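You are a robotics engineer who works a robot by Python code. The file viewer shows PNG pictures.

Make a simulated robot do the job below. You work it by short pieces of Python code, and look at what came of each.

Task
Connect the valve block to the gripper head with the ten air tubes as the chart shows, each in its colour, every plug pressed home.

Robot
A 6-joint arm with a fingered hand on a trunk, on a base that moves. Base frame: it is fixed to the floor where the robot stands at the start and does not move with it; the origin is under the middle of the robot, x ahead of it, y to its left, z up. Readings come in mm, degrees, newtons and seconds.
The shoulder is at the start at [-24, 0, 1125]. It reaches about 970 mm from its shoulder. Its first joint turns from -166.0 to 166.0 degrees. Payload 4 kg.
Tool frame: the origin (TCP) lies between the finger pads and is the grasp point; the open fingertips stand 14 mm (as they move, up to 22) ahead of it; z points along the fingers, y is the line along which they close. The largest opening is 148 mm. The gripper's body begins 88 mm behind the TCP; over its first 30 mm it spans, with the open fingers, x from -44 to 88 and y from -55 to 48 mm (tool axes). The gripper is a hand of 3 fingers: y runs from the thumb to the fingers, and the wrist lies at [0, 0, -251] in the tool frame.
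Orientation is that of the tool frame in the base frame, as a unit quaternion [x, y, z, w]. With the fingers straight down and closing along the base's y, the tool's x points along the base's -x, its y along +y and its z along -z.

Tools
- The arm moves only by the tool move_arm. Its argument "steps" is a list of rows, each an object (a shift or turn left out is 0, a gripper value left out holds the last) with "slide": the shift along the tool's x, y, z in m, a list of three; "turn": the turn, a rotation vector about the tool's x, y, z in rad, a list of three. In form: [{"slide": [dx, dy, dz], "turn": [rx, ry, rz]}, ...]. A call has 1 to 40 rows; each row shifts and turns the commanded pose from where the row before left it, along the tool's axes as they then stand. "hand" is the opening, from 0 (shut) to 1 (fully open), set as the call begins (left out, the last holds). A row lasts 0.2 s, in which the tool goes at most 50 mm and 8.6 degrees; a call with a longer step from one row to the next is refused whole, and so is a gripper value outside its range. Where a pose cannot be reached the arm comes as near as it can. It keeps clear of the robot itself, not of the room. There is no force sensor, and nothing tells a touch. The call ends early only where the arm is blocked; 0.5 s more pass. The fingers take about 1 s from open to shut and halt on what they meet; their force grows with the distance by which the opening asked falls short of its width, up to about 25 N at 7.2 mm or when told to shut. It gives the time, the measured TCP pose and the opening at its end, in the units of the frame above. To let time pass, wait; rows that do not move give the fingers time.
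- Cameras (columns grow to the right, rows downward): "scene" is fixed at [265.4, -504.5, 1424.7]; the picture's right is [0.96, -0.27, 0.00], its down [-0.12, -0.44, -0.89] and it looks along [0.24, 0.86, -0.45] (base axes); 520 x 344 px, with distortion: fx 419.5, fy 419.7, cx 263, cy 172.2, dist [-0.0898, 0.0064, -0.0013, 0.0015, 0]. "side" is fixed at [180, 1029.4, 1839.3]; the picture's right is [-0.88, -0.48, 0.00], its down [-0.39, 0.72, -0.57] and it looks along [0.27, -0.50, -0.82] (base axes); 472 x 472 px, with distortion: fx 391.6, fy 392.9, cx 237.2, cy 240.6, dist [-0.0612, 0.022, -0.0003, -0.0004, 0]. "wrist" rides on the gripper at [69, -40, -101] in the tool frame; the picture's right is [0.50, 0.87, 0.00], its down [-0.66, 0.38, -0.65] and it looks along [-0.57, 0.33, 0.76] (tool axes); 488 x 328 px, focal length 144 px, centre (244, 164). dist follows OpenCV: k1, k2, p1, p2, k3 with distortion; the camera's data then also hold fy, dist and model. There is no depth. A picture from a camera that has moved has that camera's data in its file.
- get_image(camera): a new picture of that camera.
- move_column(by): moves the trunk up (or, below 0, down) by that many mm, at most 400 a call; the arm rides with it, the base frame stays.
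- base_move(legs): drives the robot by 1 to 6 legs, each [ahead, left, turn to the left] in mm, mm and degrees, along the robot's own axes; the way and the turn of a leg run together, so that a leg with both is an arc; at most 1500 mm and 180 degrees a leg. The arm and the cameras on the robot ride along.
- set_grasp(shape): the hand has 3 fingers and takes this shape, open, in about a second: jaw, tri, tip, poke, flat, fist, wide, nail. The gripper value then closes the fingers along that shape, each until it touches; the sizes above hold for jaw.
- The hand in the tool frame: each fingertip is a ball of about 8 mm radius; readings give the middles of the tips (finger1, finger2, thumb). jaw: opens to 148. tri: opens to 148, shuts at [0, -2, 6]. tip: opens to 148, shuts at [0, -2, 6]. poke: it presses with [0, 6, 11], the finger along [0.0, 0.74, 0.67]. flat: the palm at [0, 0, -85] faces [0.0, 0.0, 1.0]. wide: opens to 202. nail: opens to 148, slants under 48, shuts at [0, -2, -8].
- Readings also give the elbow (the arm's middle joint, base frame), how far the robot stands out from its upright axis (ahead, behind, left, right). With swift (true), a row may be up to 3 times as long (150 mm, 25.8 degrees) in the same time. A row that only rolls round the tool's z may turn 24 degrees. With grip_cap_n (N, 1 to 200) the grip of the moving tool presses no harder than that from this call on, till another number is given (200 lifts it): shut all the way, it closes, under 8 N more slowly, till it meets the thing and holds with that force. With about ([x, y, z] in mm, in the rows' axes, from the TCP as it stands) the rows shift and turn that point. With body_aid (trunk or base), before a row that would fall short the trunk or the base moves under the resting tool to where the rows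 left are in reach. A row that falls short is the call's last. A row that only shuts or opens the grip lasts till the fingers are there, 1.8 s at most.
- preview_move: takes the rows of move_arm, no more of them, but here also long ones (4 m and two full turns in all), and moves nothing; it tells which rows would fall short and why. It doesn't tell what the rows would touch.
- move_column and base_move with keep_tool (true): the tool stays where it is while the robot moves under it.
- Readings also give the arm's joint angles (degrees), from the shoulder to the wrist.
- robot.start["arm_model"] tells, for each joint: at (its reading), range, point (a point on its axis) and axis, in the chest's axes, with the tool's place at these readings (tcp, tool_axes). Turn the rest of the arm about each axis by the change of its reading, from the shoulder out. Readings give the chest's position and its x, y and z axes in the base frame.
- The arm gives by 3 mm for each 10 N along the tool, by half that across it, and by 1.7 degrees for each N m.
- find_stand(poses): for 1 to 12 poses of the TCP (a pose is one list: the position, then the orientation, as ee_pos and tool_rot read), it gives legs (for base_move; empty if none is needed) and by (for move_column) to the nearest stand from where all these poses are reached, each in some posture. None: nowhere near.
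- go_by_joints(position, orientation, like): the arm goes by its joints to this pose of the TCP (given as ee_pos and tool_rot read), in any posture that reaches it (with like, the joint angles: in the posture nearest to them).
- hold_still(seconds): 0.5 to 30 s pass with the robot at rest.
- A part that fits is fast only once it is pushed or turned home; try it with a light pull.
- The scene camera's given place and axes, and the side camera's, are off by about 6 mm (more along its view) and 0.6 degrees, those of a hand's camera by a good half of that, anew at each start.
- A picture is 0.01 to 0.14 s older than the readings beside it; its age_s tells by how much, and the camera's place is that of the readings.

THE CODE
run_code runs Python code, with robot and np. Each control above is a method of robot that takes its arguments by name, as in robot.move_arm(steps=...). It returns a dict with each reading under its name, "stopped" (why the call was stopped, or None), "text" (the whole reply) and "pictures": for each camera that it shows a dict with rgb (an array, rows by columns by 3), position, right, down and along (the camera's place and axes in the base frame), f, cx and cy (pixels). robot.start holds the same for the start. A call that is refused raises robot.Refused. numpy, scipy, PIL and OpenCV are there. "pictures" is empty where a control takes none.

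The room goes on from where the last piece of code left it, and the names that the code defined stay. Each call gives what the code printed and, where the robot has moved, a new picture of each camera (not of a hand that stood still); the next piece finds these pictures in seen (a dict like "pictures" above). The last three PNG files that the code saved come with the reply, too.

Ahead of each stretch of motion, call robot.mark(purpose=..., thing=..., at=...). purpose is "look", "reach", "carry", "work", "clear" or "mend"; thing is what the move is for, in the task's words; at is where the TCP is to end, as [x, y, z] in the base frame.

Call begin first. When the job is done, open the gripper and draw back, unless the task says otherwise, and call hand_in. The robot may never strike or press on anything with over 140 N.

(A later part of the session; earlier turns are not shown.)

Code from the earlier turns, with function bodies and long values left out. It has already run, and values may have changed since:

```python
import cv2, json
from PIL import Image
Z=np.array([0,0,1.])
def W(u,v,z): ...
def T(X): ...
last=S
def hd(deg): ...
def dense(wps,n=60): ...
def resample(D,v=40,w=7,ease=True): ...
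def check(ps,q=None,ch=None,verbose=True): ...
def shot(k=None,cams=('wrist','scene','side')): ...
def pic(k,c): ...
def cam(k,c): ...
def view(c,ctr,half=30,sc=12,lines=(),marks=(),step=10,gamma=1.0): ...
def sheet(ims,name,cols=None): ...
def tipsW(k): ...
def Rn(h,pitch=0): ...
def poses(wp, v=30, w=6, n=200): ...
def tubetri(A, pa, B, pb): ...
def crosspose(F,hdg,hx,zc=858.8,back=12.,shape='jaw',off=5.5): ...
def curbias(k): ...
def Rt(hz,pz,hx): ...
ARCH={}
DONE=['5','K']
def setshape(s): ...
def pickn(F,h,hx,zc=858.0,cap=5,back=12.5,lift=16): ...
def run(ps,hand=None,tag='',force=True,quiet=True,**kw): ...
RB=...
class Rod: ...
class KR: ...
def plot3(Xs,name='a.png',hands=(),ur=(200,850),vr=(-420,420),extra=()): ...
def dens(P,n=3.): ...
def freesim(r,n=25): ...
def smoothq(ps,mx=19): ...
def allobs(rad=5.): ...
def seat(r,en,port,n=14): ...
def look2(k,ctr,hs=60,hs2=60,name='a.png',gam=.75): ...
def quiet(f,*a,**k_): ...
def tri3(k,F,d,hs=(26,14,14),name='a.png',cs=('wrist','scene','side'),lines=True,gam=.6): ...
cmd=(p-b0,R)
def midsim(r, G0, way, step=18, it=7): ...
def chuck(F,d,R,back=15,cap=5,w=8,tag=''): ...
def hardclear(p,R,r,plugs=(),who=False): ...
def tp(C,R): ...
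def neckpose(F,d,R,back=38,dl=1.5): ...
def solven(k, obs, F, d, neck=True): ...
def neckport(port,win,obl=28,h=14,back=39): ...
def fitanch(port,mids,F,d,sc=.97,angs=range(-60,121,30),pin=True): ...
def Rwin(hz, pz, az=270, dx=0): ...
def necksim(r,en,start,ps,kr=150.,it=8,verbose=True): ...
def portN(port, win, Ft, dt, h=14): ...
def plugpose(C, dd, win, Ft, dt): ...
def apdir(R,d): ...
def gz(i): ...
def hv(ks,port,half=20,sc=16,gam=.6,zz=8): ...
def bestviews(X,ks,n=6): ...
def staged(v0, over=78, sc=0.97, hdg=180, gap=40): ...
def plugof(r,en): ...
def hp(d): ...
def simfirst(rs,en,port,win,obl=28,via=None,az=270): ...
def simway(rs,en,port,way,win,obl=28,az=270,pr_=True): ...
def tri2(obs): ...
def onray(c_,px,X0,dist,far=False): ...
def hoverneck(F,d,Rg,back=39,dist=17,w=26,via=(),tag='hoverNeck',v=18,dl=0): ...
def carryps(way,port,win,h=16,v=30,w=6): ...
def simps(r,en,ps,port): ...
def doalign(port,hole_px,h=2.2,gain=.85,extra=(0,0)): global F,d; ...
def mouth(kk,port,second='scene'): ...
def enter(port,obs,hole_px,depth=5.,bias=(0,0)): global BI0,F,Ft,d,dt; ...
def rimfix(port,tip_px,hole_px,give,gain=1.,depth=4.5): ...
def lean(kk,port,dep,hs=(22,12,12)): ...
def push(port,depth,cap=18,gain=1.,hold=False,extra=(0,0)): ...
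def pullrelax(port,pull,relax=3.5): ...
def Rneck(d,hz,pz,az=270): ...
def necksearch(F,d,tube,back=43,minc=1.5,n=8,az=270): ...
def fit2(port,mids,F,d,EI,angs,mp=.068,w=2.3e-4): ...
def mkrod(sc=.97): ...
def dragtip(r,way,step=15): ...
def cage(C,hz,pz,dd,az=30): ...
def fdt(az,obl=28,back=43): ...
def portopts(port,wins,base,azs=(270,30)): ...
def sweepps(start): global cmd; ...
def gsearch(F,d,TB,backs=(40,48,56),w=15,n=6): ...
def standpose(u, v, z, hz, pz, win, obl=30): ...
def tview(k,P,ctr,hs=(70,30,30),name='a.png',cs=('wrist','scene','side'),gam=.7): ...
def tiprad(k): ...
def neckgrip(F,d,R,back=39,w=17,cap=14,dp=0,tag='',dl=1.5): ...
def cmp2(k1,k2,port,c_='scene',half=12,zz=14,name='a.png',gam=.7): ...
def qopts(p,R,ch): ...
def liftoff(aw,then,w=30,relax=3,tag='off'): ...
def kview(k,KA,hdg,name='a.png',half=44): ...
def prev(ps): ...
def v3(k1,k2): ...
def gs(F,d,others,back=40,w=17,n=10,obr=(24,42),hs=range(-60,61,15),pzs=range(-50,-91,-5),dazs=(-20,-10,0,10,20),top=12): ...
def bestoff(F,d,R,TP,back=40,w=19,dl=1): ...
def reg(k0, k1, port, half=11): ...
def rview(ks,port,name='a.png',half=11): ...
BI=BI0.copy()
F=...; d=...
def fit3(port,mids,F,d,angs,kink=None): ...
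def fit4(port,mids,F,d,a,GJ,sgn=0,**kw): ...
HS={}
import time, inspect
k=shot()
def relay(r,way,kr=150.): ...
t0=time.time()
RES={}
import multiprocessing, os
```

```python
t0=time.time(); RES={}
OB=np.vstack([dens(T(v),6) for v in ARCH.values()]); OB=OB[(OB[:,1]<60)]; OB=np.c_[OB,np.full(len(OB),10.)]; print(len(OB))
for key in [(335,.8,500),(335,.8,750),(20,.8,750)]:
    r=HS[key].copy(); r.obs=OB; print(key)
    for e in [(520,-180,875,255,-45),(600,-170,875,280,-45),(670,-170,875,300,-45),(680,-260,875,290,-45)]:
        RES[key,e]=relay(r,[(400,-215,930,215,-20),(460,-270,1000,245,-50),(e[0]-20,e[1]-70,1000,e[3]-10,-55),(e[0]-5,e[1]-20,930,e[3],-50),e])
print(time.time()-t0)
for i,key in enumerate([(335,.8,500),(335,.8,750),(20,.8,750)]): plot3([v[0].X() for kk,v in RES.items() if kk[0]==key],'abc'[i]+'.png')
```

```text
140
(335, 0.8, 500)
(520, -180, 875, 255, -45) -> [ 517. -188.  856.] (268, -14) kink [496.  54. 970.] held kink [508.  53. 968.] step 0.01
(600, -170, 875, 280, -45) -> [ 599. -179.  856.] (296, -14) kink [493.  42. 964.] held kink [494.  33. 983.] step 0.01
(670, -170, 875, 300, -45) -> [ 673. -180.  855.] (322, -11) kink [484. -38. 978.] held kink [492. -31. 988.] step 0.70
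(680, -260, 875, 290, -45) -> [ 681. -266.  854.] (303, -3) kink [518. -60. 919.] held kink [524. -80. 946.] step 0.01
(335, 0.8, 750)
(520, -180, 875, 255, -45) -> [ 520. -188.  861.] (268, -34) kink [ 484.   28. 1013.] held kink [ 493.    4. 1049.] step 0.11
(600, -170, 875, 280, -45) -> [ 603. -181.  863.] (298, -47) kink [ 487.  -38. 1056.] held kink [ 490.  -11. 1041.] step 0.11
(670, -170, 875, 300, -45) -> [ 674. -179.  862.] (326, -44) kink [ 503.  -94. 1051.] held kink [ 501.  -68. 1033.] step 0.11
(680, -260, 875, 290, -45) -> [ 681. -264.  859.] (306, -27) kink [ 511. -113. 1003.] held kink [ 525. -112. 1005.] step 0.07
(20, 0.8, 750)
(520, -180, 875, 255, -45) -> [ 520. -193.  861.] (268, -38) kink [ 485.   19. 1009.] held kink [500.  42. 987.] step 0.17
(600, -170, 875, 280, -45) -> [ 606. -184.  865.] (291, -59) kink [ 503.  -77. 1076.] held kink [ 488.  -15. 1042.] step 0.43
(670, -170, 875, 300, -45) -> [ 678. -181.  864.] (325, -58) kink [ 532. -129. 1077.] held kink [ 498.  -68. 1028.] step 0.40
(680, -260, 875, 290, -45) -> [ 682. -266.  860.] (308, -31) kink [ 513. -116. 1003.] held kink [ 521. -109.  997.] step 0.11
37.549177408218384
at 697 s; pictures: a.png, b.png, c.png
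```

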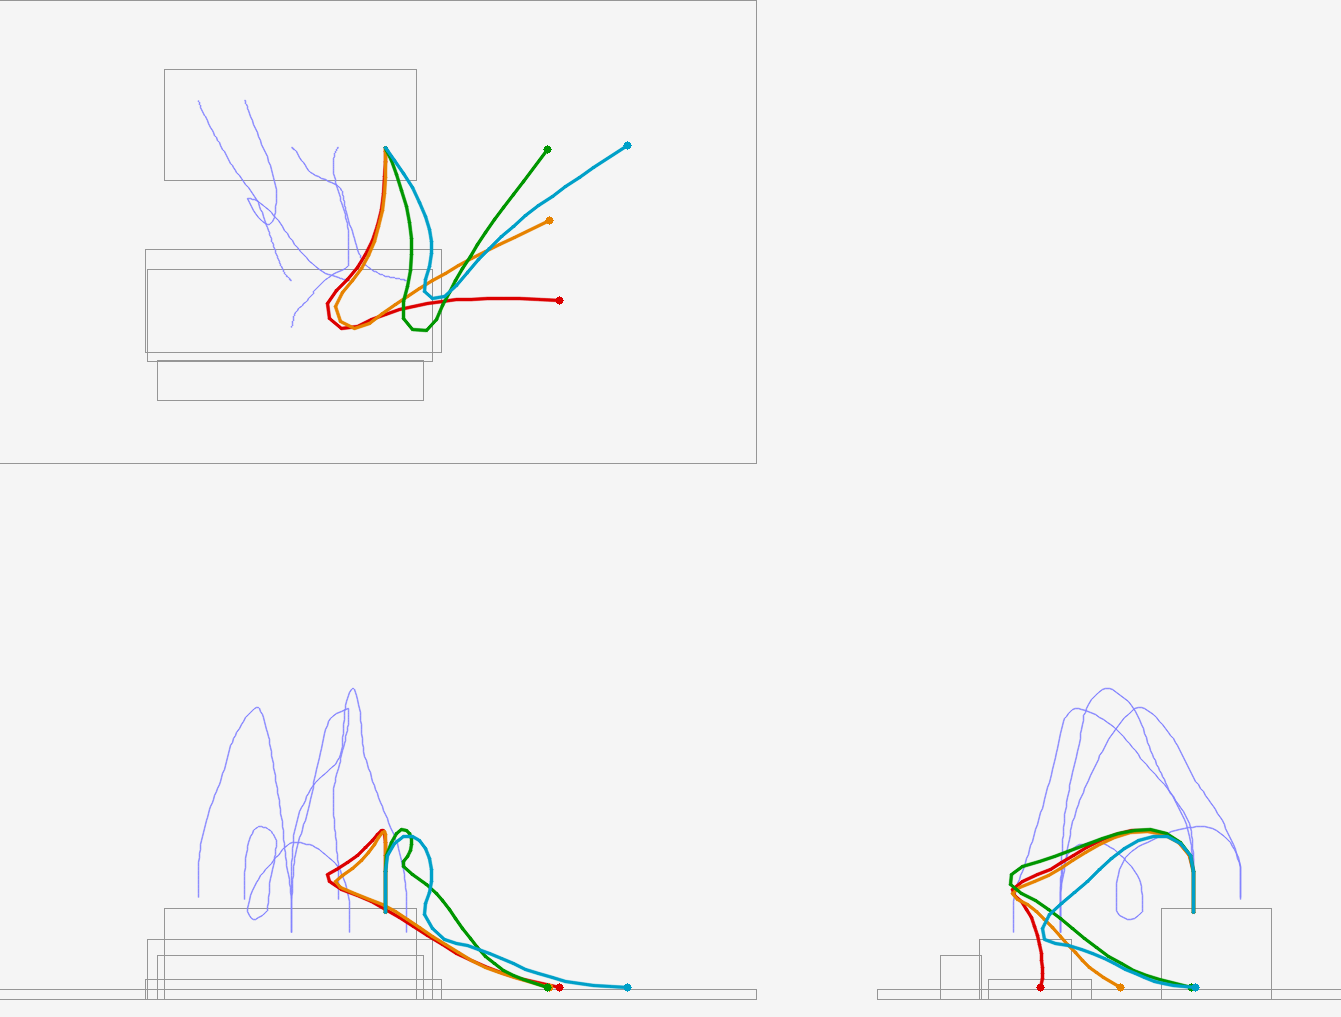

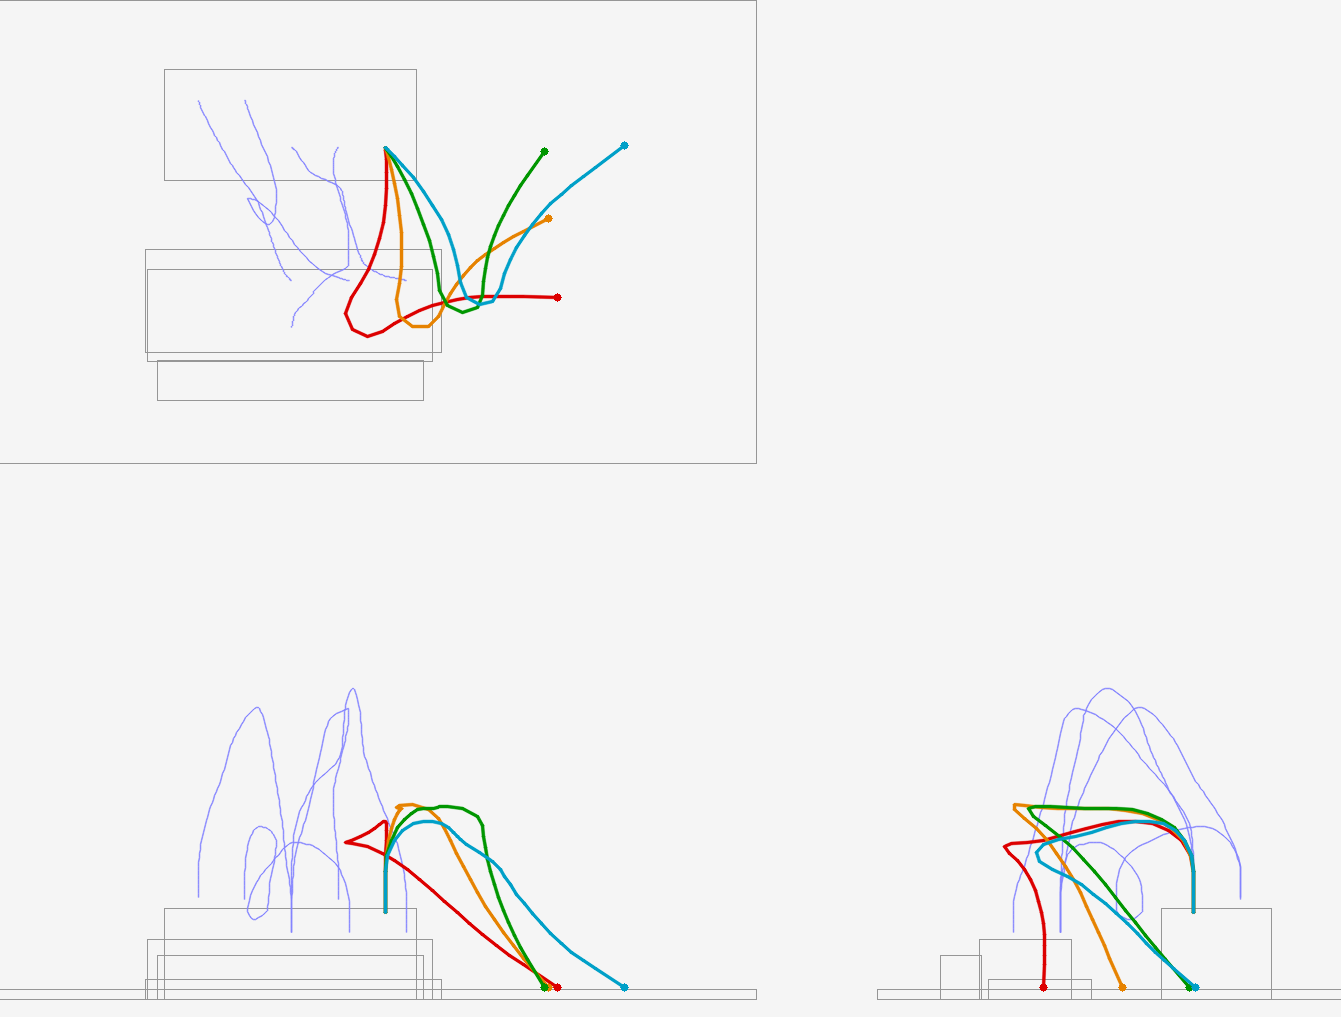

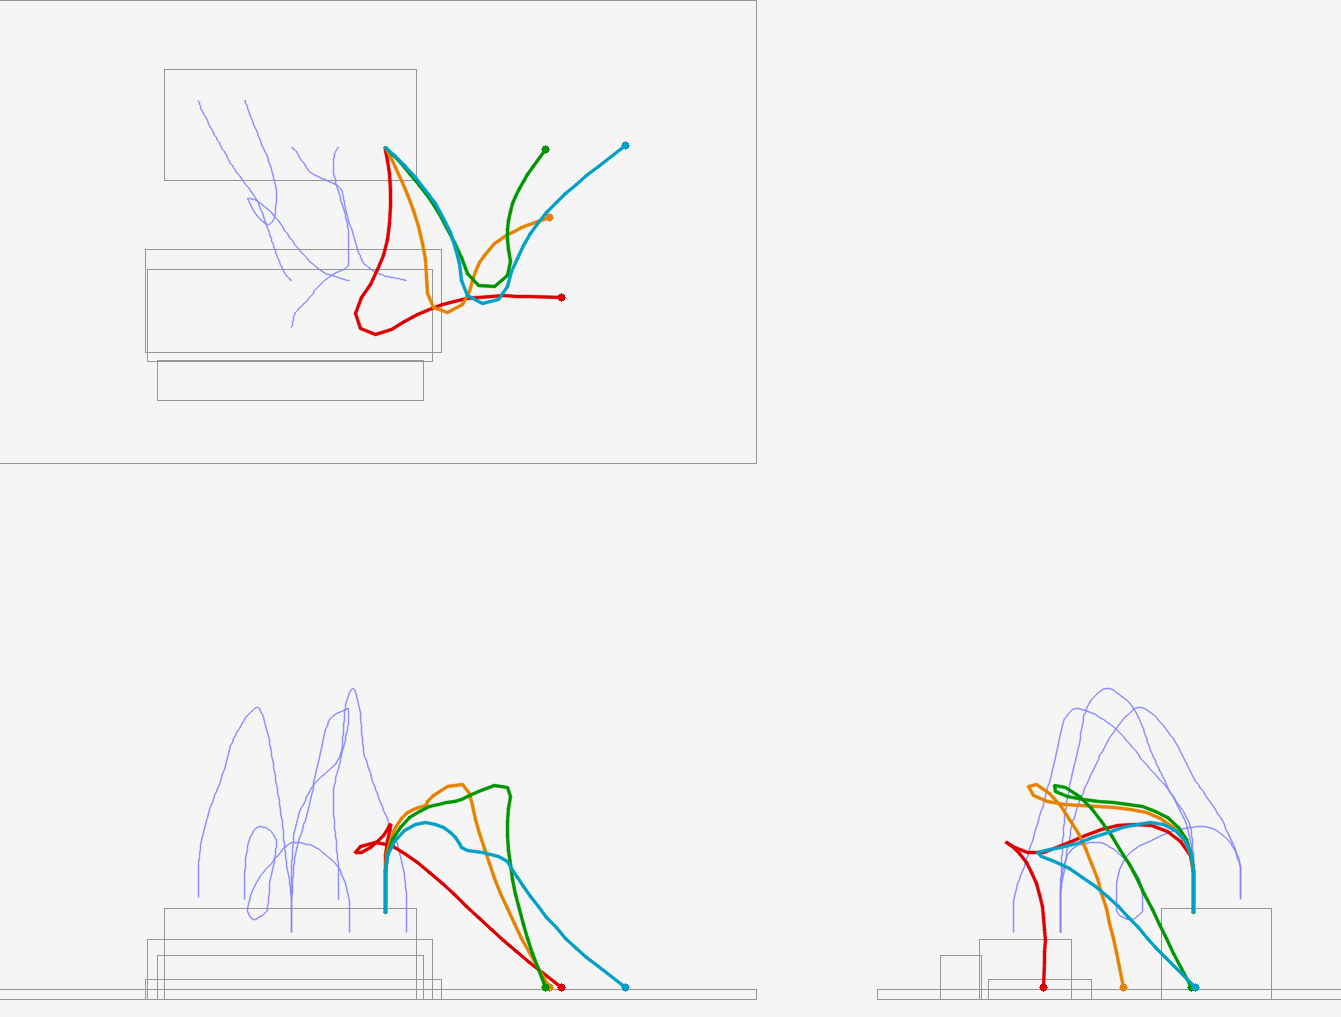

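```python
g=crosspose(F,213,93,854.5,back=12.5,shape='nail')
hov=(g[0]+Z*24,g[1])
ps1=smoothq(poses([(g[0]+Z*70+W(15,5,0),g[1]),hov],v=36,w=7)); print(len(ps1)); check(ps1)
Ftn=g[1].T@(F-BI-g[0]); 
def bodypose(u,v,z,h,pz):
    R=Rn(h,pz)@Rn(213).T@g[1]; return (W(u,v,z)-R@Ftn-BI,R)
print(hp(bodypose(0,0,0,280,-45)[1]@g[1].T@hd(213)))
way=[(385,-212,900,213,-10),(420,-240,960,225,-35),(490,-270,1000,250,-50),(580,-235,985,270,-52),(600,-190,925,280,-48),(602,-178,868,282,-42)]
wp=[bodypose(*w) for w in way]
for p_,R_ in wp: print(T(p_+BI).round(),hp(R_[:,2]),hardclear(p_+BI,R_,20,DONE,True))
check(ps1+resample(dense([hov,g]+wp),30,7))
```

```text
12
rows 12 ik True margin 19 maxdq 11 min|j5| 23 clear 40 table:fing q [ 49.  25. 128.  15.  23. -66.]
(280, -45)
[ 394. -200.  892.] (33, -80) (24.1, 'table', 'f2.0')
[ 428. -225.  959.] (45, -55) (84.9, 'table', 'f2.0')
[ 490. -253. 1003.] (70, -40) (126.9, 'table', 'f2.0')
[ 575. -219.  988.] (90, -38) (112.3, 'table', 'f2.0')
[ 592. -175.  927.] (100, -42) (51.6, 'table', 'f2.0')
[ 593. -163.  869.] (102, -48) (-6.3, 'table', 'f2.0')
rows 33 ik True margin 8 maxdq 11 min|j5| 21 clear 7 table:fing q [  40.   60.   62.   28.   89. -124.]
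at 697 s; pictures: none, as the robot has not moved
```

```python
robot.mark(purpose='reach',thing='free plug of the blue tube from port 9',at=[float(x) for x in g[0]])
setshape('nail')
k=run(ps1,hand=24/148,tag='hoverD')
print(last['grip_width'],T(curbias(k)).round(1))
tri3(k,F,d,hs=(30,14,14))
```

```text
t=701.2 stop: None TCP(uvz) [ 379.5  -194.85  871.2 ] err(uvz) [ 3.96 -1.74 -3.91] rot [-0.22  0.13 -0.04] w 23.6 [[17.4, 10.1, -9.2], [-16.1, 10.0, -8.5], [-0.4, -20.6, -8.1]] q [ 49.  26. 128.  14.  22. -65.]
23.6 [ 4.6 -1.5 -4.2]
wrist {'tip': (213.2, 152.0), 'front': (228.0, 152.1), 'rear': (253.9, 152.2), 'end': (261.3, 152.3)}
scene {'tip': (273.7, 332.1), 'front': (275.2, 326.1), 'rear': (277.7, 316.0), 'end': (278.4, 313.2)}
side {'tip': (317.0, 159.6), 'front': (314.0, 161.1), 'rear': (308.8, 163.8), 'end': (307.2, 164.6)}
at 701 s; pictures: scene, wrist, side, a.png
```

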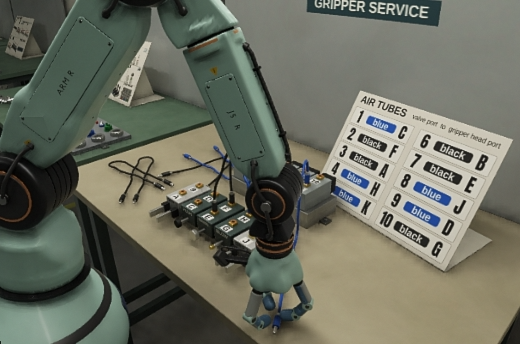

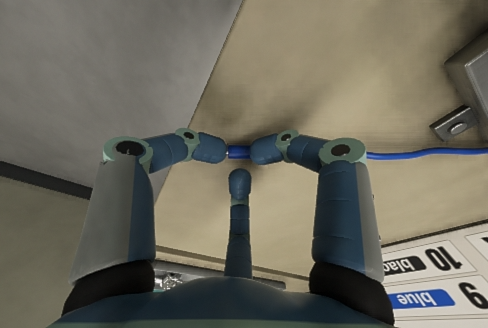

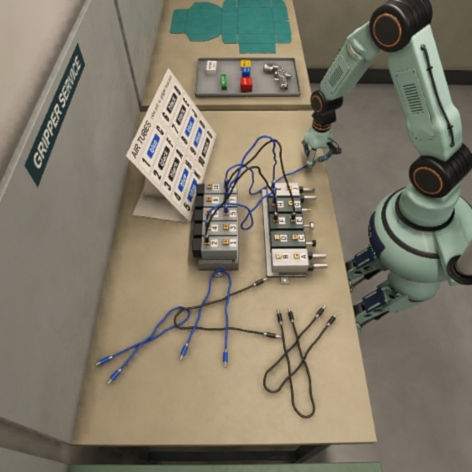

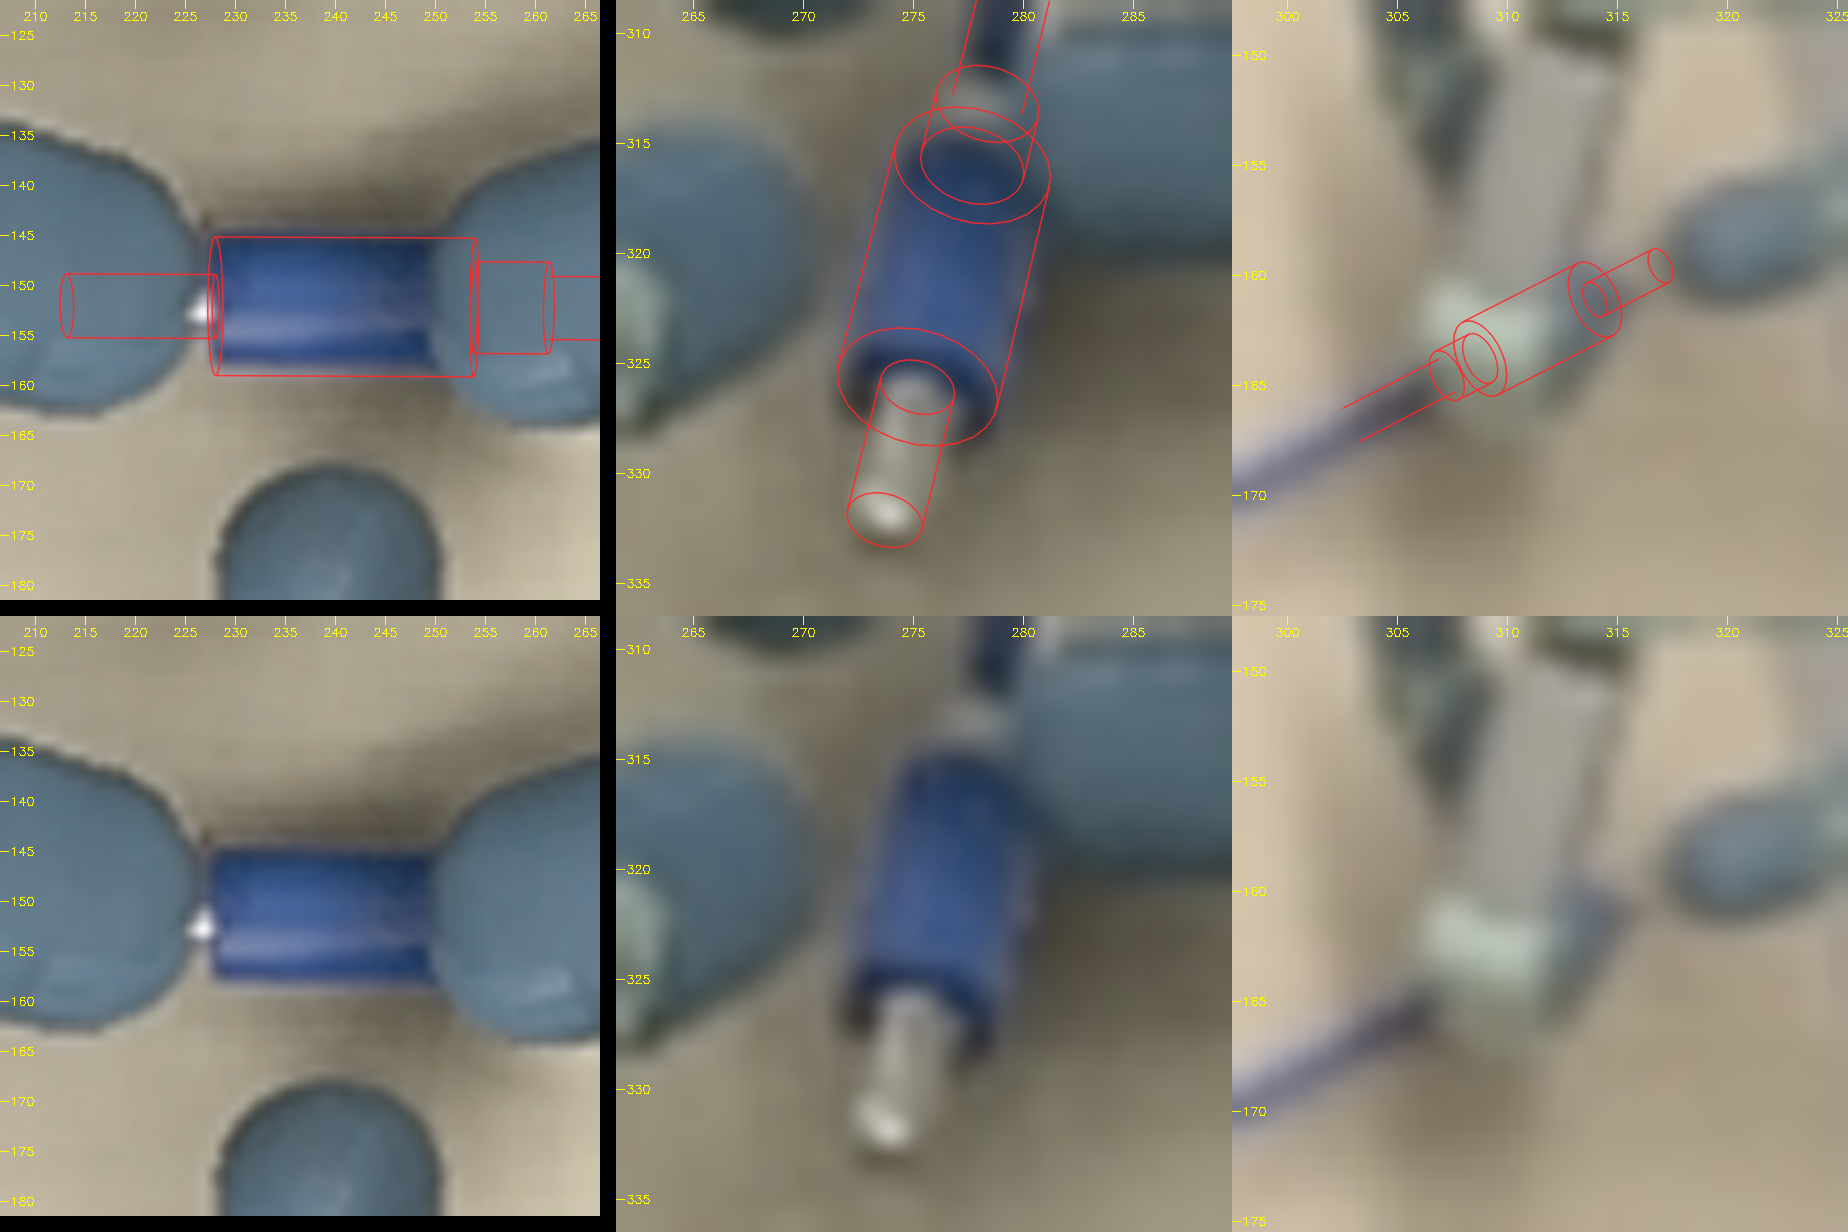

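```python
BI=curbias(k)
robot.mark(purpose='reach',thing='free plug of the blue tube from port 9',at=[float(x) for x in g[0]])
k=pickn(F,213,93,zc=855.5)
print(last['grip_width']); tri3(k,F+Z*16,d,hs=(30,14,14))
```

```text
t=702.9 stop: None TCP(uvz) [ 383.42 -192.35  848.4 ] err(uvz) [ 6.53  0.72 -3.27] rot [-0.22  0.13 -0.04] w 24.7 [[17.4, 10.1, -9.2], [-17.5, 11.2, -9.4], [-0.4, -20.6, -8.1]] q [ 48.  29. 127.  16.  20. -66.]
t=704.1 stop: None TCP(uvz) [ 385.03 -193.36  848.5 ] err(uvz) [ 8.13 -0.3  -3.17] rot [-0.26 -0.02 -0.04] w 17.3 [[13.3, 6.4, -8.9], [-13.8, 7.1, -9.2], [-0.3, -14.8, -9.0]] q [ 48.  29. 127.  16.  19. -66.]
tips: dist to axis [12.9 10.9 11.8] along [-27.7 -14.8  -2.6]
[857.1 857.5 857.3]
t=704.9 stop: None TCP(uvz) [ 382.91 -191.83  863.5 ] err(uvz) [ 6.01  1.24 -4.17] rot [-0.22  0.13 -0.04] w 16.7 [[13.3, 7.6, -9.1], [-13.8, 7.1, -9.2], [-0.3, -14.8, -9.0]] q [ 48.  27. 127.  15.  21. -65.]
16.7
wrist {'tip': (203.4, 169.1), 'front': (220.6, 169.2), 'rear': (250.4, 169.3), 'end': (259.0, 169.4)}
scene {'tip': (273.8, 325.6), 'front': (275.3, 319.5), 'rear': (277.8, 309.5), 'end': (278.5, 306.7)}
side {'tip': (317.7, 156.3), 'front': (314.7, 157.8), 'rear': (309.4, 160.5), 'end': (307.9, 161.3)}
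at 705 s; pictures: scene, wrist, side, a.png
```

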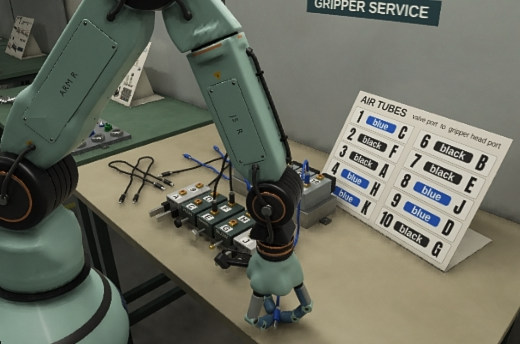

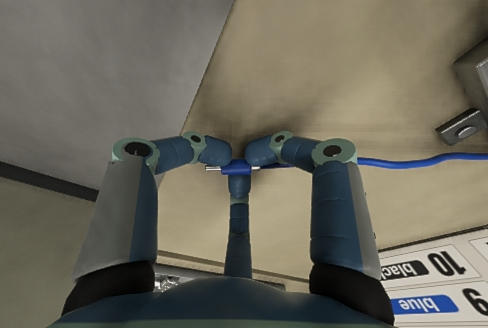

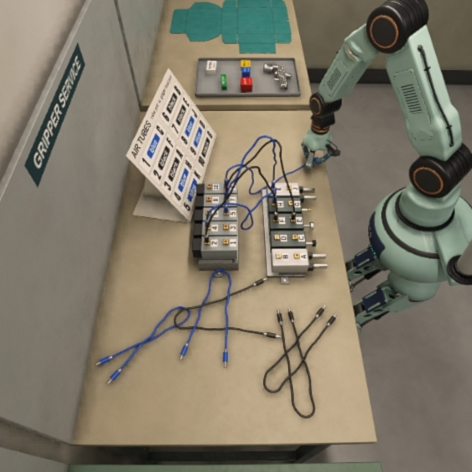

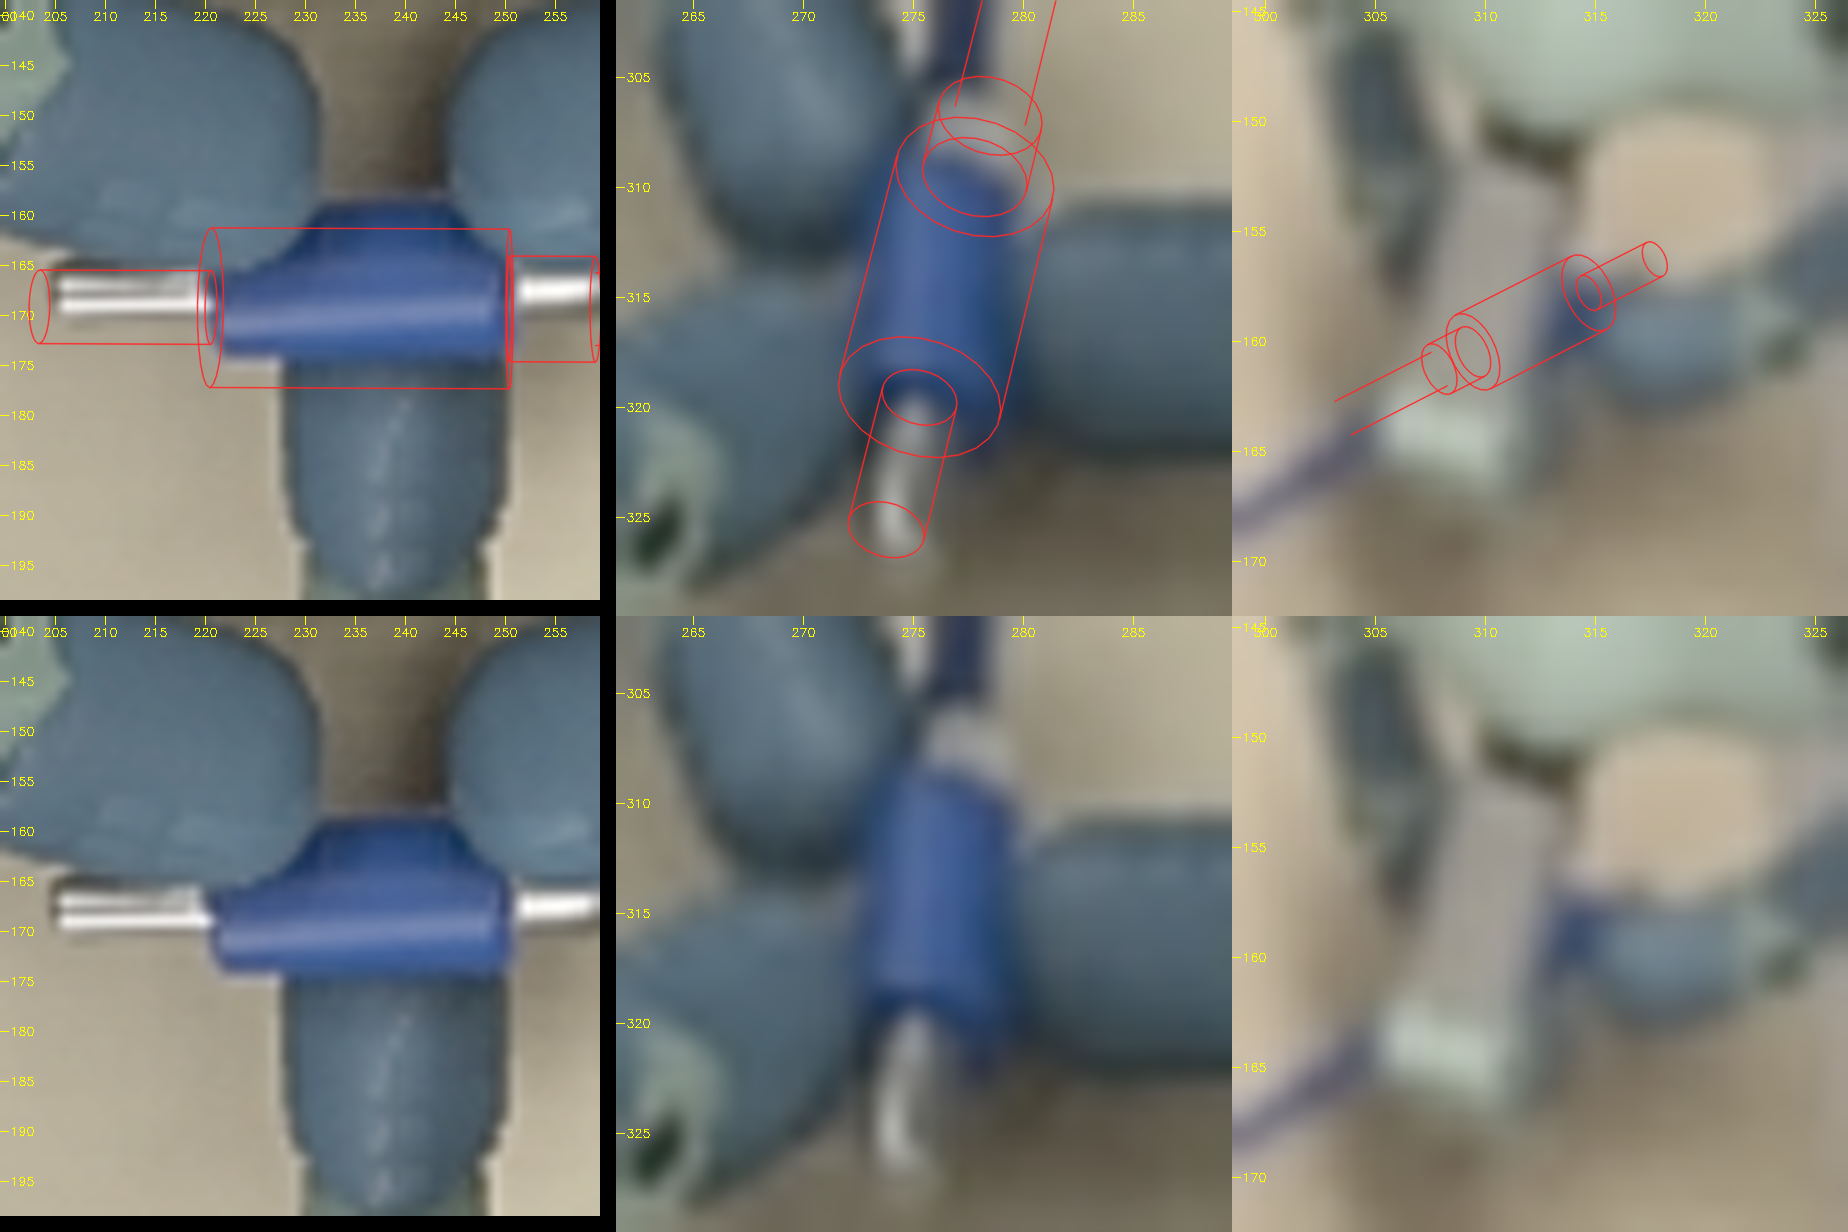

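```python
BI=curbias(k)
way=[(395,-222,915,215,-15),(430,-245,965,228,-35),(495,-268,995,250,-48),(575,-235,980,270,-50),(598,-192,915,280,-46),(602,-180,872,282,-42)]
wp=[bodypose(*w) for w in way]
ps=smoothq(poses(wp,v=22,w=5.5)); check(ps)
robot.mark(purpose='carry',thing='free plug of the blue tube from port 9, to raise its neck',at=[float(x) for x in ps[-1][0]])
k=run(ps,tag='relayD'); print(last['grip_width'])
look2(k,(580,-80,960),hs=60,hs2=80)
```

```text
rows 24 ik True margin 11 maxdq 11 min|j5| 24 clear 11 table:fing q [  40.   60.   62.   28.   89. -124.]
t=710.1 stop: None TCP(uvz) [ 593.85 -166.98  871.7 ] err(uvz) [ 7.31 -1.3  -5.33] rot [ 0.1  -0.26 -0.1 ] w 13.1 [[9.7, 5.8, -9.6], [-11.2, 7.8, -8.6], [-0.3, -14.8, -9.0]] q [  40.   62.   59.   28.   90. -123.]
13.1
at 710 s; pictures: scene, wrist, side, a.png
```

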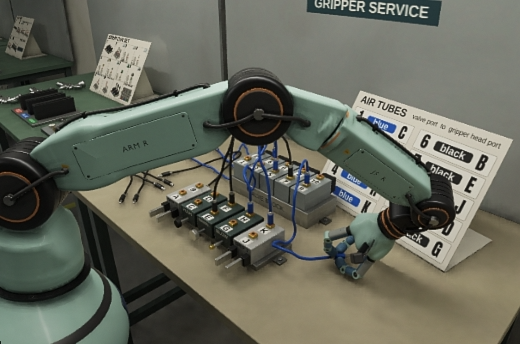

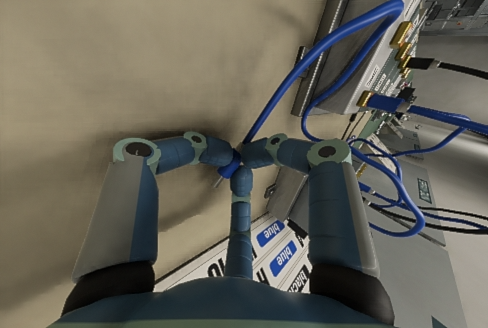

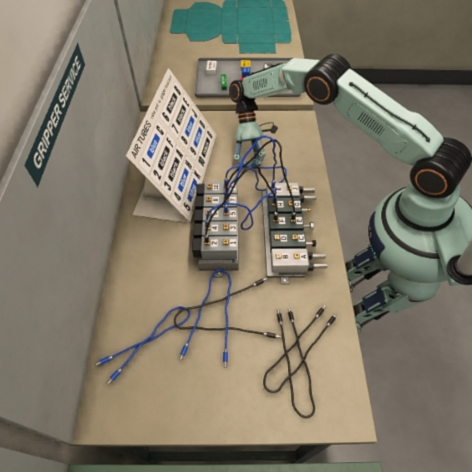

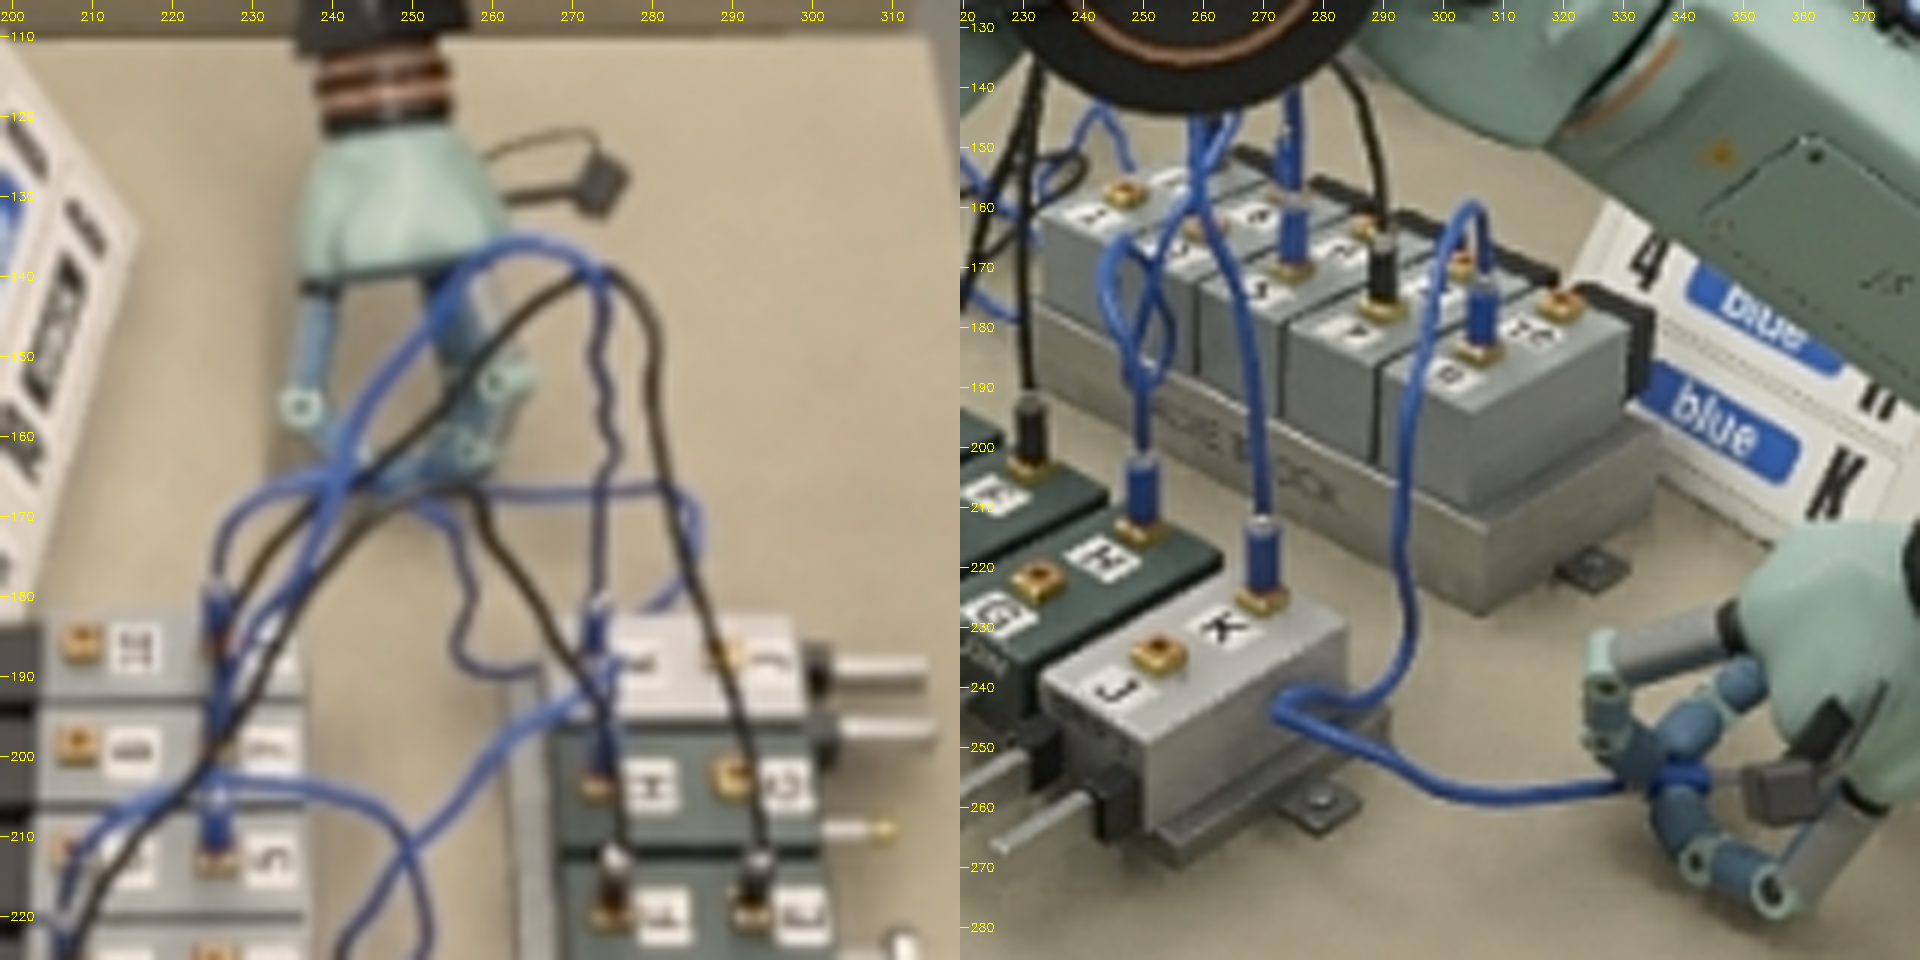

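```python
k=shot()
cw=cam(k,'wrist')
sheet([view(cw,np.array([310,100]),110,4,gamma=.8,step=10),view(cam(k,'scene'),np.array([315,235]),55,8,gamma=.8,step=10)],'a.png',2)
sheet([view(cw,np.array([238,165]),32,14,gamma=.7,step=5),view(cam(k,'scene'),np.array([338,255]),16,28,gamma=.7,step=5)],'b.png',2)
print(T(tipsW(k)).round(1))
```

```text
[[ 588.7 -167.   885.3]
 [ 608.6 -168.7  878.8]
 [ 590.6 -183.5  869.6]]
at 711 s; pictures: a.png, b.png
```

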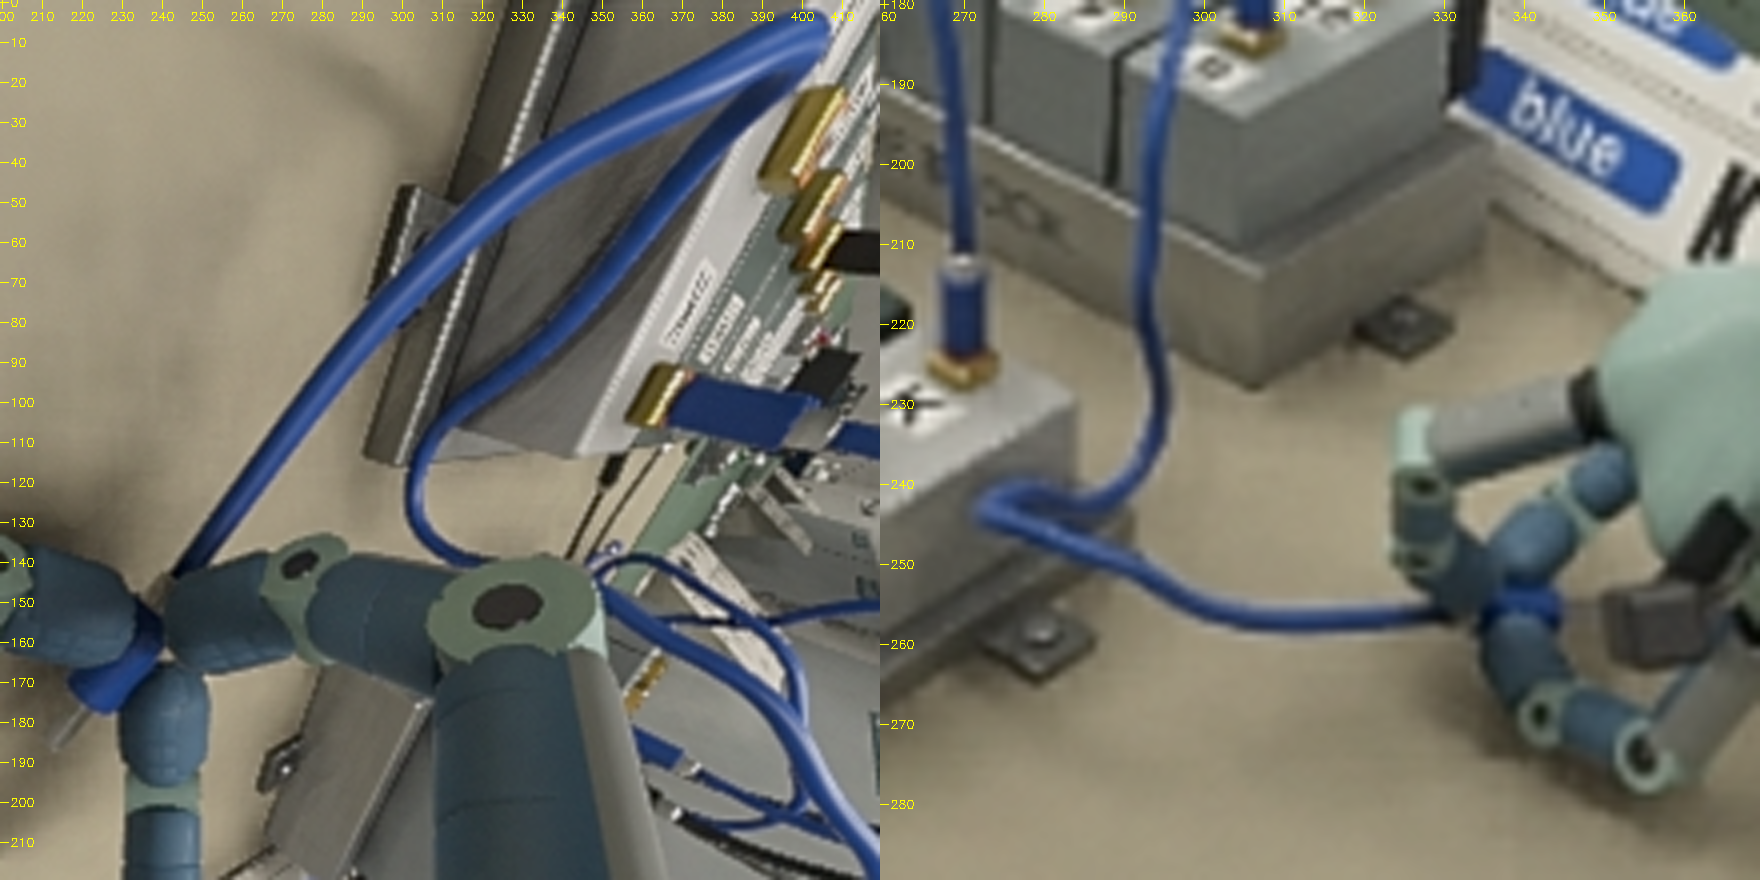

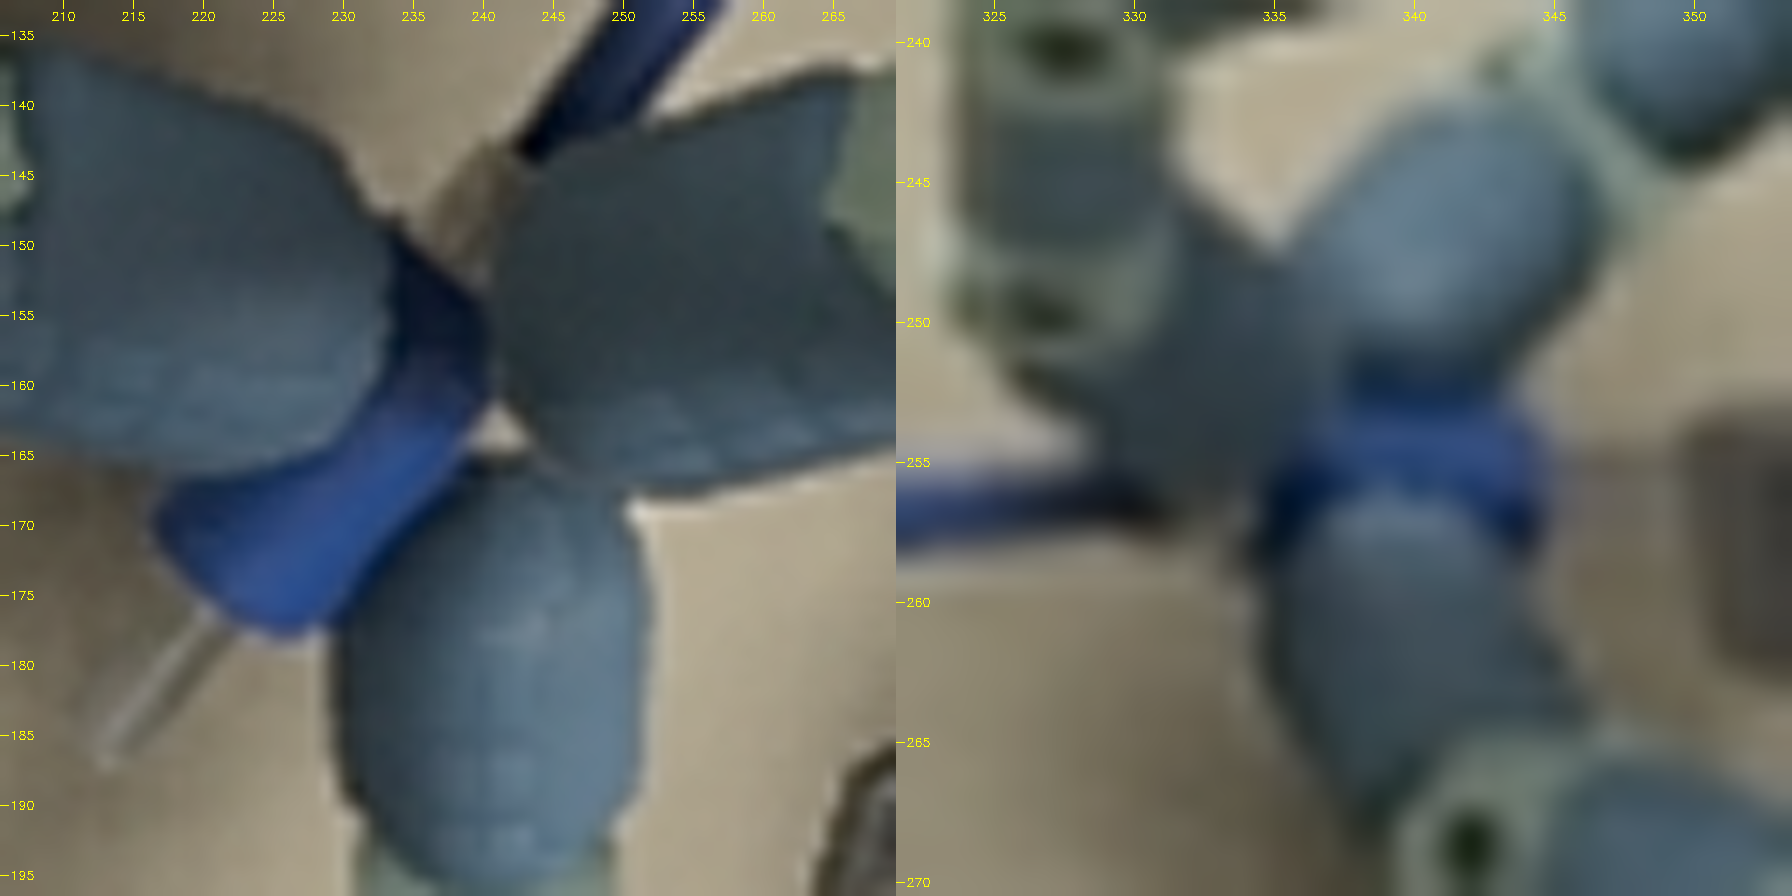

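```python
cs_=cam(k,'scene')
legw=[(249,138),(262,118),(281,90),(300,69),(322,48),(350,31),(378,19),(398,8)]
legs=[(328,256.5),(318,257),(308,257),(300,255.3),(292,250.5),(284,248),(277,245),(273,243.5)]
A1=tubetri(cs_,legs,cw,legw)
print()
l1w=[(400,14),(385,25),(370,42),(352,64),(337,83),(320,96),(308,108),(303,122),(306,133),(316,140),(340,143)]
l1s=[(277,241),(282,242),(287,242.3),(291.5,239),(294.3,233),(294.3,226),(292.7,219)]
A2=tubetri(cs_,l1s,cw,l1w)
print()
sd=cam(k,'side')
l1side=[(265,189),(259,189.3),(256,187),(256.3,182),(257.5,177),(256,172),(252,168.5),(245,166.5),(237,166),(230,168.5),(226,173),(225.5,178)]
A3=tubetri(cs_,[(294.3,233),(294.3,226),(292.7,219),(293.5,207),(295,195),(297,180),(299.5,168),(302,162.5),(305,159.5),(306.6,165)],sd,l1side)
Fh=tri2([(cw,(222,172.5)),(cs_,(344,255.5))])
```

```text
(328, 256.5) [ 556. -178.  894.] 0.1
(318, 257) [ 571. -143.  864.] 0.1
(308, 257) [611. -85. 810.] 0.0
(300, 255.3) [ 514. -140.  899.] 0.3
(292, 250.5) [ 503. -128.  911.] 0.4
(284, 248) [ 495. -113.  913.] 0.1
(277, 245) [490. -98. 915.] 4.9
(273, 243.5) [489. -89. 915.] 7.9

(277, 241) [550. -43. 866.] 0.0
(282, 242) [537. -70. 884.] 0.1
(287, 242.3) [558. -65. 869.] 0.1
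(291.5, 239) [575. -63. 869.] 0.2
(294.3, 233) [587. -61. 878.] 0.2
(294.3, 226) [590. -58. 894.] 0.1
(292.7, 219) [583. -58. 916.] 0.4

(294.3, 233) [586. -62. 879.] 0.0
(294.3, 226) [588. -59. 895.] 0.1
(292.7, 219) [588. -53. 911.] 0.1
(293.5, 207) [587. -55. 944.] 0.1
(295, 195) [597. -51. 968.] 0.1
(297, 180) [615. -39. 994.] 0.1
(299.5, 168) [ 637.  -26. 1011.] 0.1
(302, 162.5) [686.   7. 997.] 0.1
(305, 159.5) [ 673.  -12. 1016.] 0.0
(306.6, 165) [684.  -8. 996.] 0.1
[ 600.8 -187.2  876. ] [[0.1, 0.0], [0.0, 0.0]]
at 711 s; pictures: none, as the robot has not moved
```

```python
print(RB)
for n,v in ARCH.items(): print(n,T(v)[::9].round().astype(int).tolist())
```

```text
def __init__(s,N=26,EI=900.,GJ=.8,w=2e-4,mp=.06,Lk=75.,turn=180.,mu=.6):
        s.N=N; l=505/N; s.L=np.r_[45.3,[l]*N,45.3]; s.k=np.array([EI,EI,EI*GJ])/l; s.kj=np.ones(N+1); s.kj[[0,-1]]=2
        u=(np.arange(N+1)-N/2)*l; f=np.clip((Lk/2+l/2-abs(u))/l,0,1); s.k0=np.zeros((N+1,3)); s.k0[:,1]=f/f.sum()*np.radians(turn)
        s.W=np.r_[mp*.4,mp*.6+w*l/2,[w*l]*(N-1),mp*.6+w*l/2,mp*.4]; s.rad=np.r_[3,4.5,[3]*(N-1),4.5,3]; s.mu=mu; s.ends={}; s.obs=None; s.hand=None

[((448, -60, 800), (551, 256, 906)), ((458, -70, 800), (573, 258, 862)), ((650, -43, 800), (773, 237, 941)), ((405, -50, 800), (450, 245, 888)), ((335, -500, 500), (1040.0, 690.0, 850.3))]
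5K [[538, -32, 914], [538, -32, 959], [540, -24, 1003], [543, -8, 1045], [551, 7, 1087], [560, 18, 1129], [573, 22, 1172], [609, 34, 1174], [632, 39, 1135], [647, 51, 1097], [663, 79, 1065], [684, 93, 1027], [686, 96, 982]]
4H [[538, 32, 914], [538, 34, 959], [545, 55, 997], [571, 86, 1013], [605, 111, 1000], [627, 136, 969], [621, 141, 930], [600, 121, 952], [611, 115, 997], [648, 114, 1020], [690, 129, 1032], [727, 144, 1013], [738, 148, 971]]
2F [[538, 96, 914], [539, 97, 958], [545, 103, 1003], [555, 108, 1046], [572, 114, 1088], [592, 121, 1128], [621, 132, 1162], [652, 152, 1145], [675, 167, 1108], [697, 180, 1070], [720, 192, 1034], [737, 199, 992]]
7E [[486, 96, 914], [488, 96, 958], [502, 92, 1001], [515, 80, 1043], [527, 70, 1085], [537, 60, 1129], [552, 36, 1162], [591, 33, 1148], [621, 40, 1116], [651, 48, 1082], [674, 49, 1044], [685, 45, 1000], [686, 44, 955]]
at 711 s; pictures: none, as the robot has not moved
```

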